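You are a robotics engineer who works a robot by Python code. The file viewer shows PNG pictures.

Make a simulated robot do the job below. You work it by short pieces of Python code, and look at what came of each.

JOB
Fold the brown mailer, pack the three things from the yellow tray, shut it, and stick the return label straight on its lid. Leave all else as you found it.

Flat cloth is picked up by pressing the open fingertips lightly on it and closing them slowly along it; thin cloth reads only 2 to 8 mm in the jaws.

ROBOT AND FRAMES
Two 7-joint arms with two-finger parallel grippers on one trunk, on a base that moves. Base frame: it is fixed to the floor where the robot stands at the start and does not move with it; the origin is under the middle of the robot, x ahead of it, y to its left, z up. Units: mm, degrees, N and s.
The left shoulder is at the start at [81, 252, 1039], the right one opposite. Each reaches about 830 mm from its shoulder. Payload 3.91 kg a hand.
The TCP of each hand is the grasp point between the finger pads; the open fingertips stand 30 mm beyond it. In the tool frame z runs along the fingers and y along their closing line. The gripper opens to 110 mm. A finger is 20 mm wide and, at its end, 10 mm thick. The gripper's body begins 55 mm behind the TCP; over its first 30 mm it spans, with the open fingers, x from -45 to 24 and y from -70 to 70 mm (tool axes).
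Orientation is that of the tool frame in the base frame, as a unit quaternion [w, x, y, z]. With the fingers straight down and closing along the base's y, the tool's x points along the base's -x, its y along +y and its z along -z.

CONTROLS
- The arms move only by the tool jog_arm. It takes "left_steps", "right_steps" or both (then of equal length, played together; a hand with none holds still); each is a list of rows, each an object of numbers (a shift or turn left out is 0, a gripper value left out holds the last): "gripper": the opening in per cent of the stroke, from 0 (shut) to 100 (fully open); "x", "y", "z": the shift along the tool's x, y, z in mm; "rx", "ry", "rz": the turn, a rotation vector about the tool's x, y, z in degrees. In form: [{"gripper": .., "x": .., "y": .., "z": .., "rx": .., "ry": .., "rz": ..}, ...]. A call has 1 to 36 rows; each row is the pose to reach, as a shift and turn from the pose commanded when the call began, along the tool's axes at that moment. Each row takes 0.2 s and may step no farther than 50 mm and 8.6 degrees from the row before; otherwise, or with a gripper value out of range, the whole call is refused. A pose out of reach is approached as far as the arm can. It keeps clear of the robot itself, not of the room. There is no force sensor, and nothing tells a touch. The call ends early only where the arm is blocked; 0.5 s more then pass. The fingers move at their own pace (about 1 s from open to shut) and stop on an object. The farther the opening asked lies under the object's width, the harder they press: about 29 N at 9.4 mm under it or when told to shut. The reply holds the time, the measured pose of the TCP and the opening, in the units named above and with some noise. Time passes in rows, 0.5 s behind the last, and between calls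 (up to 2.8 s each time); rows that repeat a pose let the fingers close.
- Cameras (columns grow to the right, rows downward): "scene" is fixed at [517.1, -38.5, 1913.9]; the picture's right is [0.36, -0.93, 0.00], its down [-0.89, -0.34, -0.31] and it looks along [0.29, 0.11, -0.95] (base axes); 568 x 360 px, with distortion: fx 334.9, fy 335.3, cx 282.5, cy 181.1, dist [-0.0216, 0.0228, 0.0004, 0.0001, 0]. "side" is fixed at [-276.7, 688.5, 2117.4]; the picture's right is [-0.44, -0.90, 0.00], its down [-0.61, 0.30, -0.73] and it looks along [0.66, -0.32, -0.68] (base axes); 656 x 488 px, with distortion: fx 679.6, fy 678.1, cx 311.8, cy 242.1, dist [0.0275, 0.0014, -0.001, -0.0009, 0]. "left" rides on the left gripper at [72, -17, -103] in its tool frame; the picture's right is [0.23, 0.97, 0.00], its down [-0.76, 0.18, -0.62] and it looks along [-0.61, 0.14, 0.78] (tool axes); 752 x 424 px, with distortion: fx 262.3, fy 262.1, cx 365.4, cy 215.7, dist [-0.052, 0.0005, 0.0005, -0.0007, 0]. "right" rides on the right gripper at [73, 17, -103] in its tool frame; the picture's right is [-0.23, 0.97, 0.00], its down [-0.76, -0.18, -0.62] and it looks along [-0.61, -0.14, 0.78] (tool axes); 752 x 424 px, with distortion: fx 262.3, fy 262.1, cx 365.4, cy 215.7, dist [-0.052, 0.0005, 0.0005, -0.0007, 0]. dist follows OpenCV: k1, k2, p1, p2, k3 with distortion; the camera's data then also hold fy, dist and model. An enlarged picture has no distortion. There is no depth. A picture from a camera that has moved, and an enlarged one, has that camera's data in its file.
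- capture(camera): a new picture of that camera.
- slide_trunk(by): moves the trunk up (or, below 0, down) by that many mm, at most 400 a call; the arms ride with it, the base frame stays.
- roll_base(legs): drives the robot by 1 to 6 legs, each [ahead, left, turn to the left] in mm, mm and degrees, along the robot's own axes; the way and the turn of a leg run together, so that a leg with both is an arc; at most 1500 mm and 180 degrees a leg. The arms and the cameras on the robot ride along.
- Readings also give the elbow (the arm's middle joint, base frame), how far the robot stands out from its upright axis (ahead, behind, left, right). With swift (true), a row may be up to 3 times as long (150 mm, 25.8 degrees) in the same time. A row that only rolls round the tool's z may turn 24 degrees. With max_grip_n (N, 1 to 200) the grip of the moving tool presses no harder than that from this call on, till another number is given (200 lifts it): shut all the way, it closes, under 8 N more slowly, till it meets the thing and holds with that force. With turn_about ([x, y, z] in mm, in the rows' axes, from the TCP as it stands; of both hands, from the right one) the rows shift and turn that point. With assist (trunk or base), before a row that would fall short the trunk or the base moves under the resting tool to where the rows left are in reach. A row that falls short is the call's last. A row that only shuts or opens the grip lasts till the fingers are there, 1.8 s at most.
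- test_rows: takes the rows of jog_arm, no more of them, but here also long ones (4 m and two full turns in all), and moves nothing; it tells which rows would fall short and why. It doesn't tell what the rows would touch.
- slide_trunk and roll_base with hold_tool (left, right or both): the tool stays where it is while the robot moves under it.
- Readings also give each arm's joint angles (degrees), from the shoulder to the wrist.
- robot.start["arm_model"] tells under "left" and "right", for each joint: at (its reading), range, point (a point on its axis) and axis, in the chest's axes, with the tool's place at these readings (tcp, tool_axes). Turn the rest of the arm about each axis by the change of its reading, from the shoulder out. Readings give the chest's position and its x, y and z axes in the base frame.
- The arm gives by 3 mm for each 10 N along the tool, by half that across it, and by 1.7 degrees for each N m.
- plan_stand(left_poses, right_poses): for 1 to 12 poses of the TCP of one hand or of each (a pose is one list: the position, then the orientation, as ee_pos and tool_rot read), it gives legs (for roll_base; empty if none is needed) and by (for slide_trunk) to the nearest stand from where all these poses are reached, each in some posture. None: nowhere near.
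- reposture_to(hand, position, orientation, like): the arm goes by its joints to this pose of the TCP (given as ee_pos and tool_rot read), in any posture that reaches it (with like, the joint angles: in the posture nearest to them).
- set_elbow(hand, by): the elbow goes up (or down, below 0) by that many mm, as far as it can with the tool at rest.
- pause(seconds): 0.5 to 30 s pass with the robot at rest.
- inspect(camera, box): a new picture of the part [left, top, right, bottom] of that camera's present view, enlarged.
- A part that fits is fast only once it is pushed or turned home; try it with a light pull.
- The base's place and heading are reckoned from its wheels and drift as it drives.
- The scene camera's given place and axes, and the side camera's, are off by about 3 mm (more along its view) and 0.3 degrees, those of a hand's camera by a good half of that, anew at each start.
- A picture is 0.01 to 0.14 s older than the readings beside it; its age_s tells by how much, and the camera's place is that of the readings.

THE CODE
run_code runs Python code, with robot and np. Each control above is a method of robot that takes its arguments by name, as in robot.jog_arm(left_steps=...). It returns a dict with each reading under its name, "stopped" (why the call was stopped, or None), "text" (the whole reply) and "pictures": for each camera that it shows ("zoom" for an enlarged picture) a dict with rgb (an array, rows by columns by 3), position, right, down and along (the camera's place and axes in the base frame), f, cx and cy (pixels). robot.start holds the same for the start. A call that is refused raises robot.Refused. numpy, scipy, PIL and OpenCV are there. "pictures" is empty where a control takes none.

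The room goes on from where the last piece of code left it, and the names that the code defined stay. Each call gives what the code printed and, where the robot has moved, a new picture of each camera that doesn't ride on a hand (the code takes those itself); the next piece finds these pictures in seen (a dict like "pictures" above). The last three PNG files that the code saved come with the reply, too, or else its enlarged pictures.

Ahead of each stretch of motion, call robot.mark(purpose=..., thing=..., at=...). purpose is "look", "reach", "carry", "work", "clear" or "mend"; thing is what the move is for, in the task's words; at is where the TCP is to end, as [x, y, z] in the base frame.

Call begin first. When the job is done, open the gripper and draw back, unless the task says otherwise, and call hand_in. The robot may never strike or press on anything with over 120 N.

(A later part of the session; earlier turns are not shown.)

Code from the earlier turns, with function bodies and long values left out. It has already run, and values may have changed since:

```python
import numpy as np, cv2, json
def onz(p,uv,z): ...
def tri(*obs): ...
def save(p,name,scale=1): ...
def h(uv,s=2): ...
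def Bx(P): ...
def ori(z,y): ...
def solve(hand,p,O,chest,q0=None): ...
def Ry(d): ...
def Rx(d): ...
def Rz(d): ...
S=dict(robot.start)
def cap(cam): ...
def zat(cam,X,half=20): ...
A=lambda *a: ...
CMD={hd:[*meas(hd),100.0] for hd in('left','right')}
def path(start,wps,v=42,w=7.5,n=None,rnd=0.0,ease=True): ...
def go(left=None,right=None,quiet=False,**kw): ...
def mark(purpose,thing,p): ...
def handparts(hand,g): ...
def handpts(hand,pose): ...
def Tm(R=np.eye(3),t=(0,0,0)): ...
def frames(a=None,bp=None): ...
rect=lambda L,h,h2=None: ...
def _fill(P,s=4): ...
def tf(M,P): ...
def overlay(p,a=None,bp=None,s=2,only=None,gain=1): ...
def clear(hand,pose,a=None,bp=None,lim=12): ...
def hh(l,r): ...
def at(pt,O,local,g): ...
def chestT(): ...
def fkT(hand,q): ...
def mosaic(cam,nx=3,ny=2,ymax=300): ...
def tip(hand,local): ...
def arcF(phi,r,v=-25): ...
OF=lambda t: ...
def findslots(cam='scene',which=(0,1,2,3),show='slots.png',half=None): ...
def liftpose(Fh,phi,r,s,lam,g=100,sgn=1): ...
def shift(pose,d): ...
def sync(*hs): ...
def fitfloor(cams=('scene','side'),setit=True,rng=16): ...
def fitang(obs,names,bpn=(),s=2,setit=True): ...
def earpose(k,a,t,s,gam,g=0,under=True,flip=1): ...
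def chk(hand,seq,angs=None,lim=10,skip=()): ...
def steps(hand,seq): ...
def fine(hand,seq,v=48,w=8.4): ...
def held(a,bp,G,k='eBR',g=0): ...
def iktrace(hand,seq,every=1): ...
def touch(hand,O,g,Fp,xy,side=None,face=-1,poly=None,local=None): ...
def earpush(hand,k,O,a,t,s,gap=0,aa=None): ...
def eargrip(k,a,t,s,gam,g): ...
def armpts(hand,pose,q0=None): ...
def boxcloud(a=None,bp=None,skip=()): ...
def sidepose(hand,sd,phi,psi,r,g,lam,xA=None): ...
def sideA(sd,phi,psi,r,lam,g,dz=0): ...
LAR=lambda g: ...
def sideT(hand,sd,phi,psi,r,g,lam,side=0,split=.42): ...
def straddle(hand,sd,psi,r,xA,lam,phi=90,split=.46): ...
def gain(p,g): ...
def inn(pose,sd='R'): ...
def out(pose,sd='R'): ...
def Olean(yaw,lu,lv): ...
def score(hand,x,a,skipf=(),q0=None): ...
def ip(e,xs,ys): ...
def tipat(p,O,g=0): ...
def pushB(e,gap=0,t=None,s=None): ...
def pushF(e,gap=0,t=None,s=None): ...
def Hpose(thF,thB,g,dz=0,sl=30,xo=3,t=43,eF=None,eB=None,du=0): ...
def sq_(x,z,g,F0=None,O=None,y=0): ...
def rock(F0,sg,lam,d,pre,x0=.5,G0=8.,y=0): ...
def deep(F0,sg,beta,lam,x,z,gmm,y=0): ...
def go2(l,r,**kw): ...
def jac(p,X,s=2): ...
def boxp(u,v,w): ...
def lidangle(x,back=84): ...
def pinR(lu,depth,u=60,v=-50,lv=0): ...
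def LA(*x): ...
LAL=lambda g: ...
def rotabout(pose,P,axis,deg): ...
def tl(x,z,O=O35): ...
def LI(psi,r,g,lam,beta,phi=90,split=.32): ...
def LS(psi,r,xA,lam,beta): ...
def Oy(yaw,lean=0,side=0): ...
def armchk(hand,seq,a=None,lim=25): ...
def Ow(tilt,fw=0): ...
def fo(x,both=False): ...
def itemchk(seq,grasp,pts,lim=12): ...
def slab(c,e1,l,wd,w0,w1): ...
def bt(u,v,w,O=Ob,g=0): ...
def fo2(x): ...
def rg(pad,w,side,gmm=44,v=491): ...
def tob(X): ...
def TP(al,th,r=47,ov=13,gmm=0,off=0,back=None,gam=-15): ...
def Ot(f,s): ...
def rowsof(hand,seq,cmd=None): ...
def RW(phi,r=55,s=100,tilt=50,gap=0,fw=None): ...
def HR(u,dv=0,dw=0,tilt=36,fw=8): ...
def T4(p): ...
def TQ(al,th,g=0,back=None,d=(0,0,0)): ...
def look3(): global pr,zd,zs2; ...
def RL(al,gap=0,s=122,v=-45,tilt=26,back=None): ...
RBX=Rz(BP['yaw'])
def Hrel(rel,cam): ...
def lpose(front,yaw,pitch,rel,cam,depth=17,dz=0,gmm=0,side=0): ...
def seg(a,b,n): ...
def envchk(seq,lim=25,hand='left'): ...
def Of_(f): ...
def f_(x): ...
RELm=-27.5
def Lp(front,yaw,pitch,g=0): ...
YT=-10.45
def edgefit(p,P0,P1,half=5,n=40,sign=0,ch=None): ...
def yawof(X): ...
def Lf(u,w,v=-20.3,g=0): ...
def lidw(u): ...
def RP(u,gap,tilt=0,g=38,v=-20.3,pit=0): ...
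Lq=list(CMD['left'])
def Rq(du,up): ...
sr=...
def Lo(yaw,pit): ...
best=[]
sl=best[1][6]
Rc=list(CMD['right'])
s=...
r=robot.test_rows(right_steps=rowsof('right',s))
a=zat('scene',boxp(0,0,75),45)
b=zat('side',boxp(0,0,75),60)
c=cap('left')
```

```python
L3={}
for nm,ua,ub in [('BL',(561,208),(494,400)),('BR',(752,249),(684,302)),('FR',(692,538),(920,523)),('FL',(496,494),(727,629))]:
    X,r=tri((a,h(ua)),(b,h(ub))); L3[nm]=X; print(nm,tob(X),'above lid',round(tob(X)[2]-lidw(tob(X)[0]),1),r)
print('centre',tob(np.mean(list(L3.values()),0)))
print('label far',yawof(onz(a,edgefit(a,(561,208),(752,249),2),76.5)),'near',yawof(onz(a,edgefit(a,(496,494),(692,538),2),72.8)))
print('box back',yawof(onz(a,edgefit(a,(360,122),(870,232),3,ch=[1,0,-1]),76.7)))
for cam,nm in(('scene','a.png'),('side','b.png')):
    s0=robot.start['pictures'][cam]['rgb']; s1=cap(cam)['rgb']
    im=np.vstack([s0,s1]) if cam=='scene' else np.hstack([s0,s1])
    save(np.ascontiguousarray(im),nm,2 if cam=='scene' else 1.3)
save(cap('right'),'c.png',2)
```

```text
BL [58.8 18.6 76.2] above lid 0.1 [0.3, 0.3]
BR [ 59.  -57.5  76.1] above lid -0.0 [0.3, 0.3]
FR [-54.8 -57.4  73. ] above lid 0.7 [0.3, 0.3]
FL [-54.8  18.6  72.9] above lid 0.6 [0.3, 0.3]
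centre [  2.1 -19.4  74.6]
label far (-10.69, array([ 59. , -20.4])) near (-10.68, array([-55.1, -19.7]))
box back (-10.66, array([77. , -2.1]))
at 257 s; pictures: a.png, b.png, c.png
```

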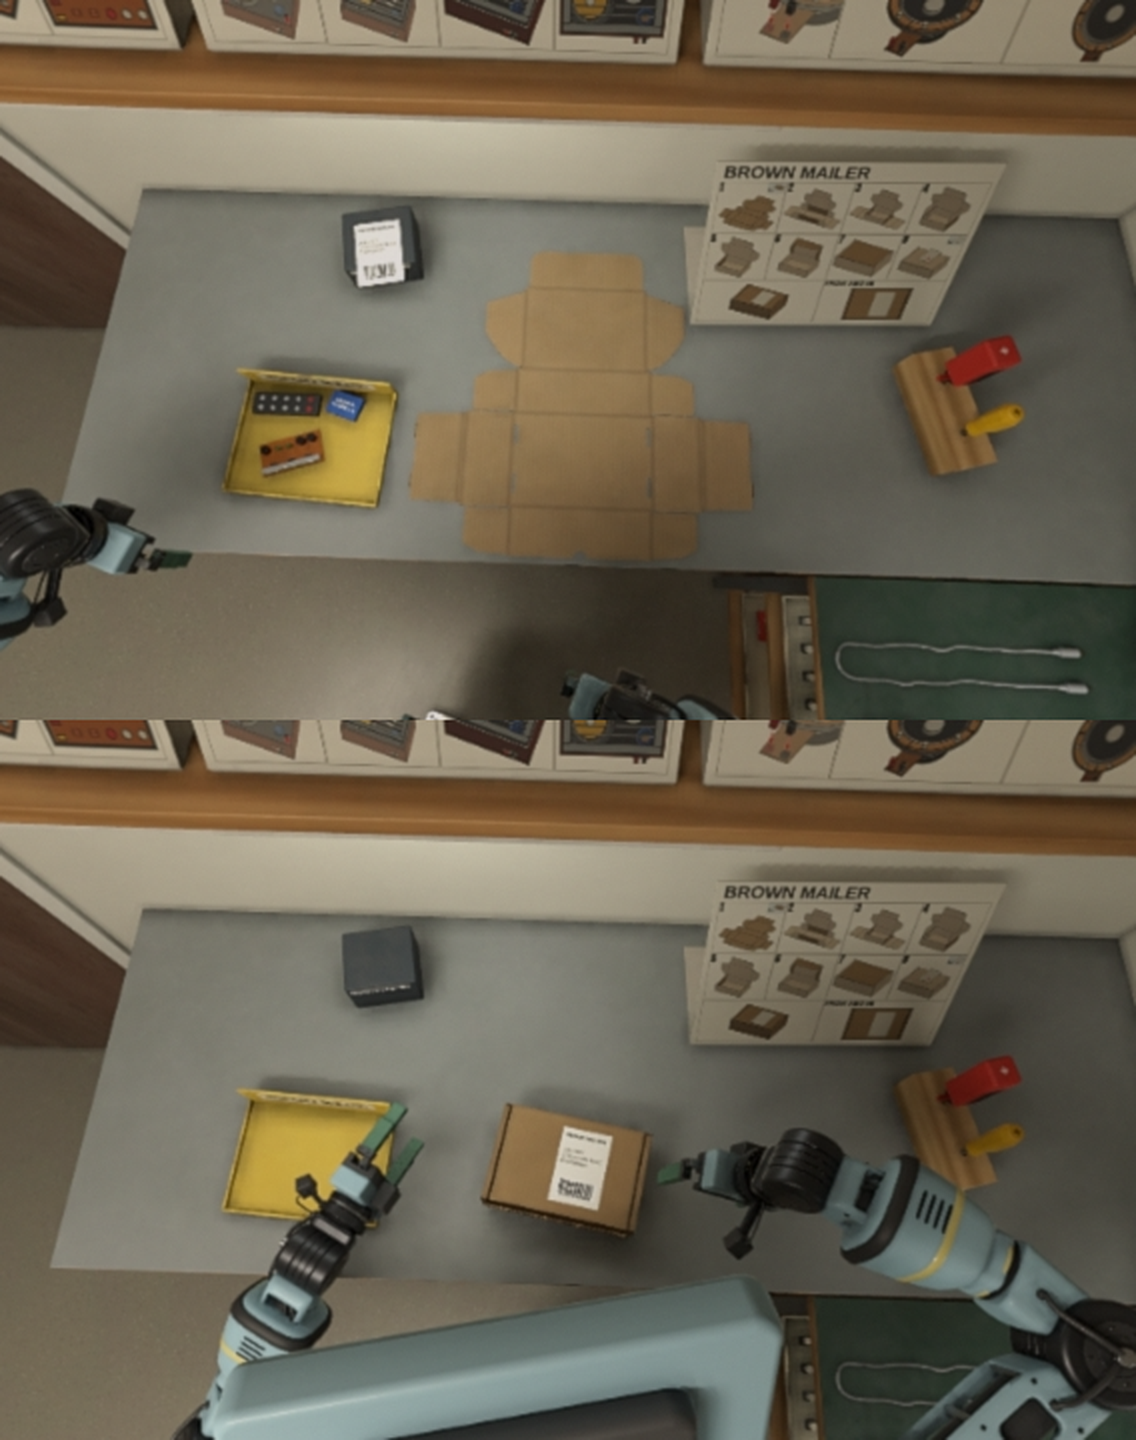

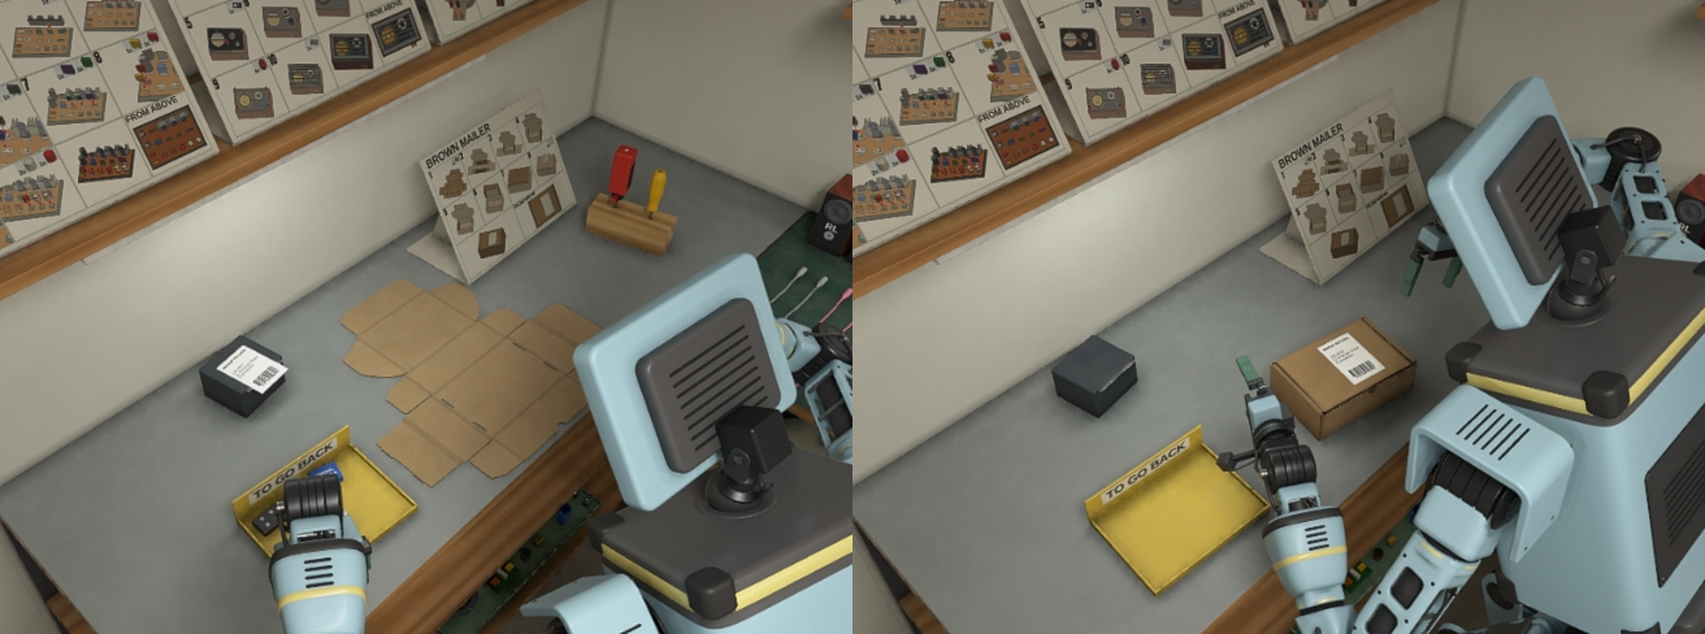

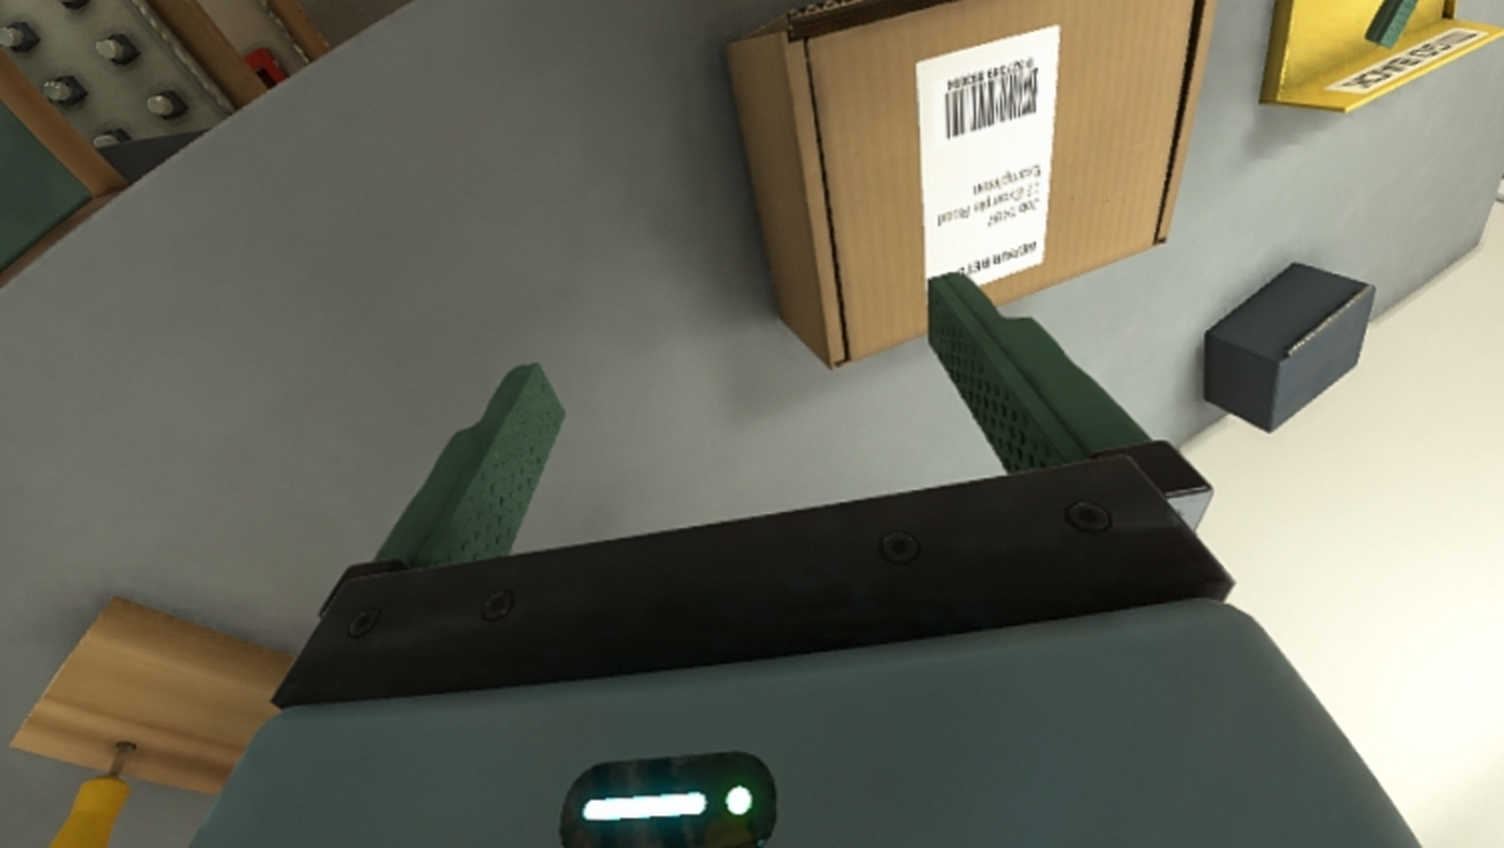

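Request:
hand_in()

```text
Handed in.
```

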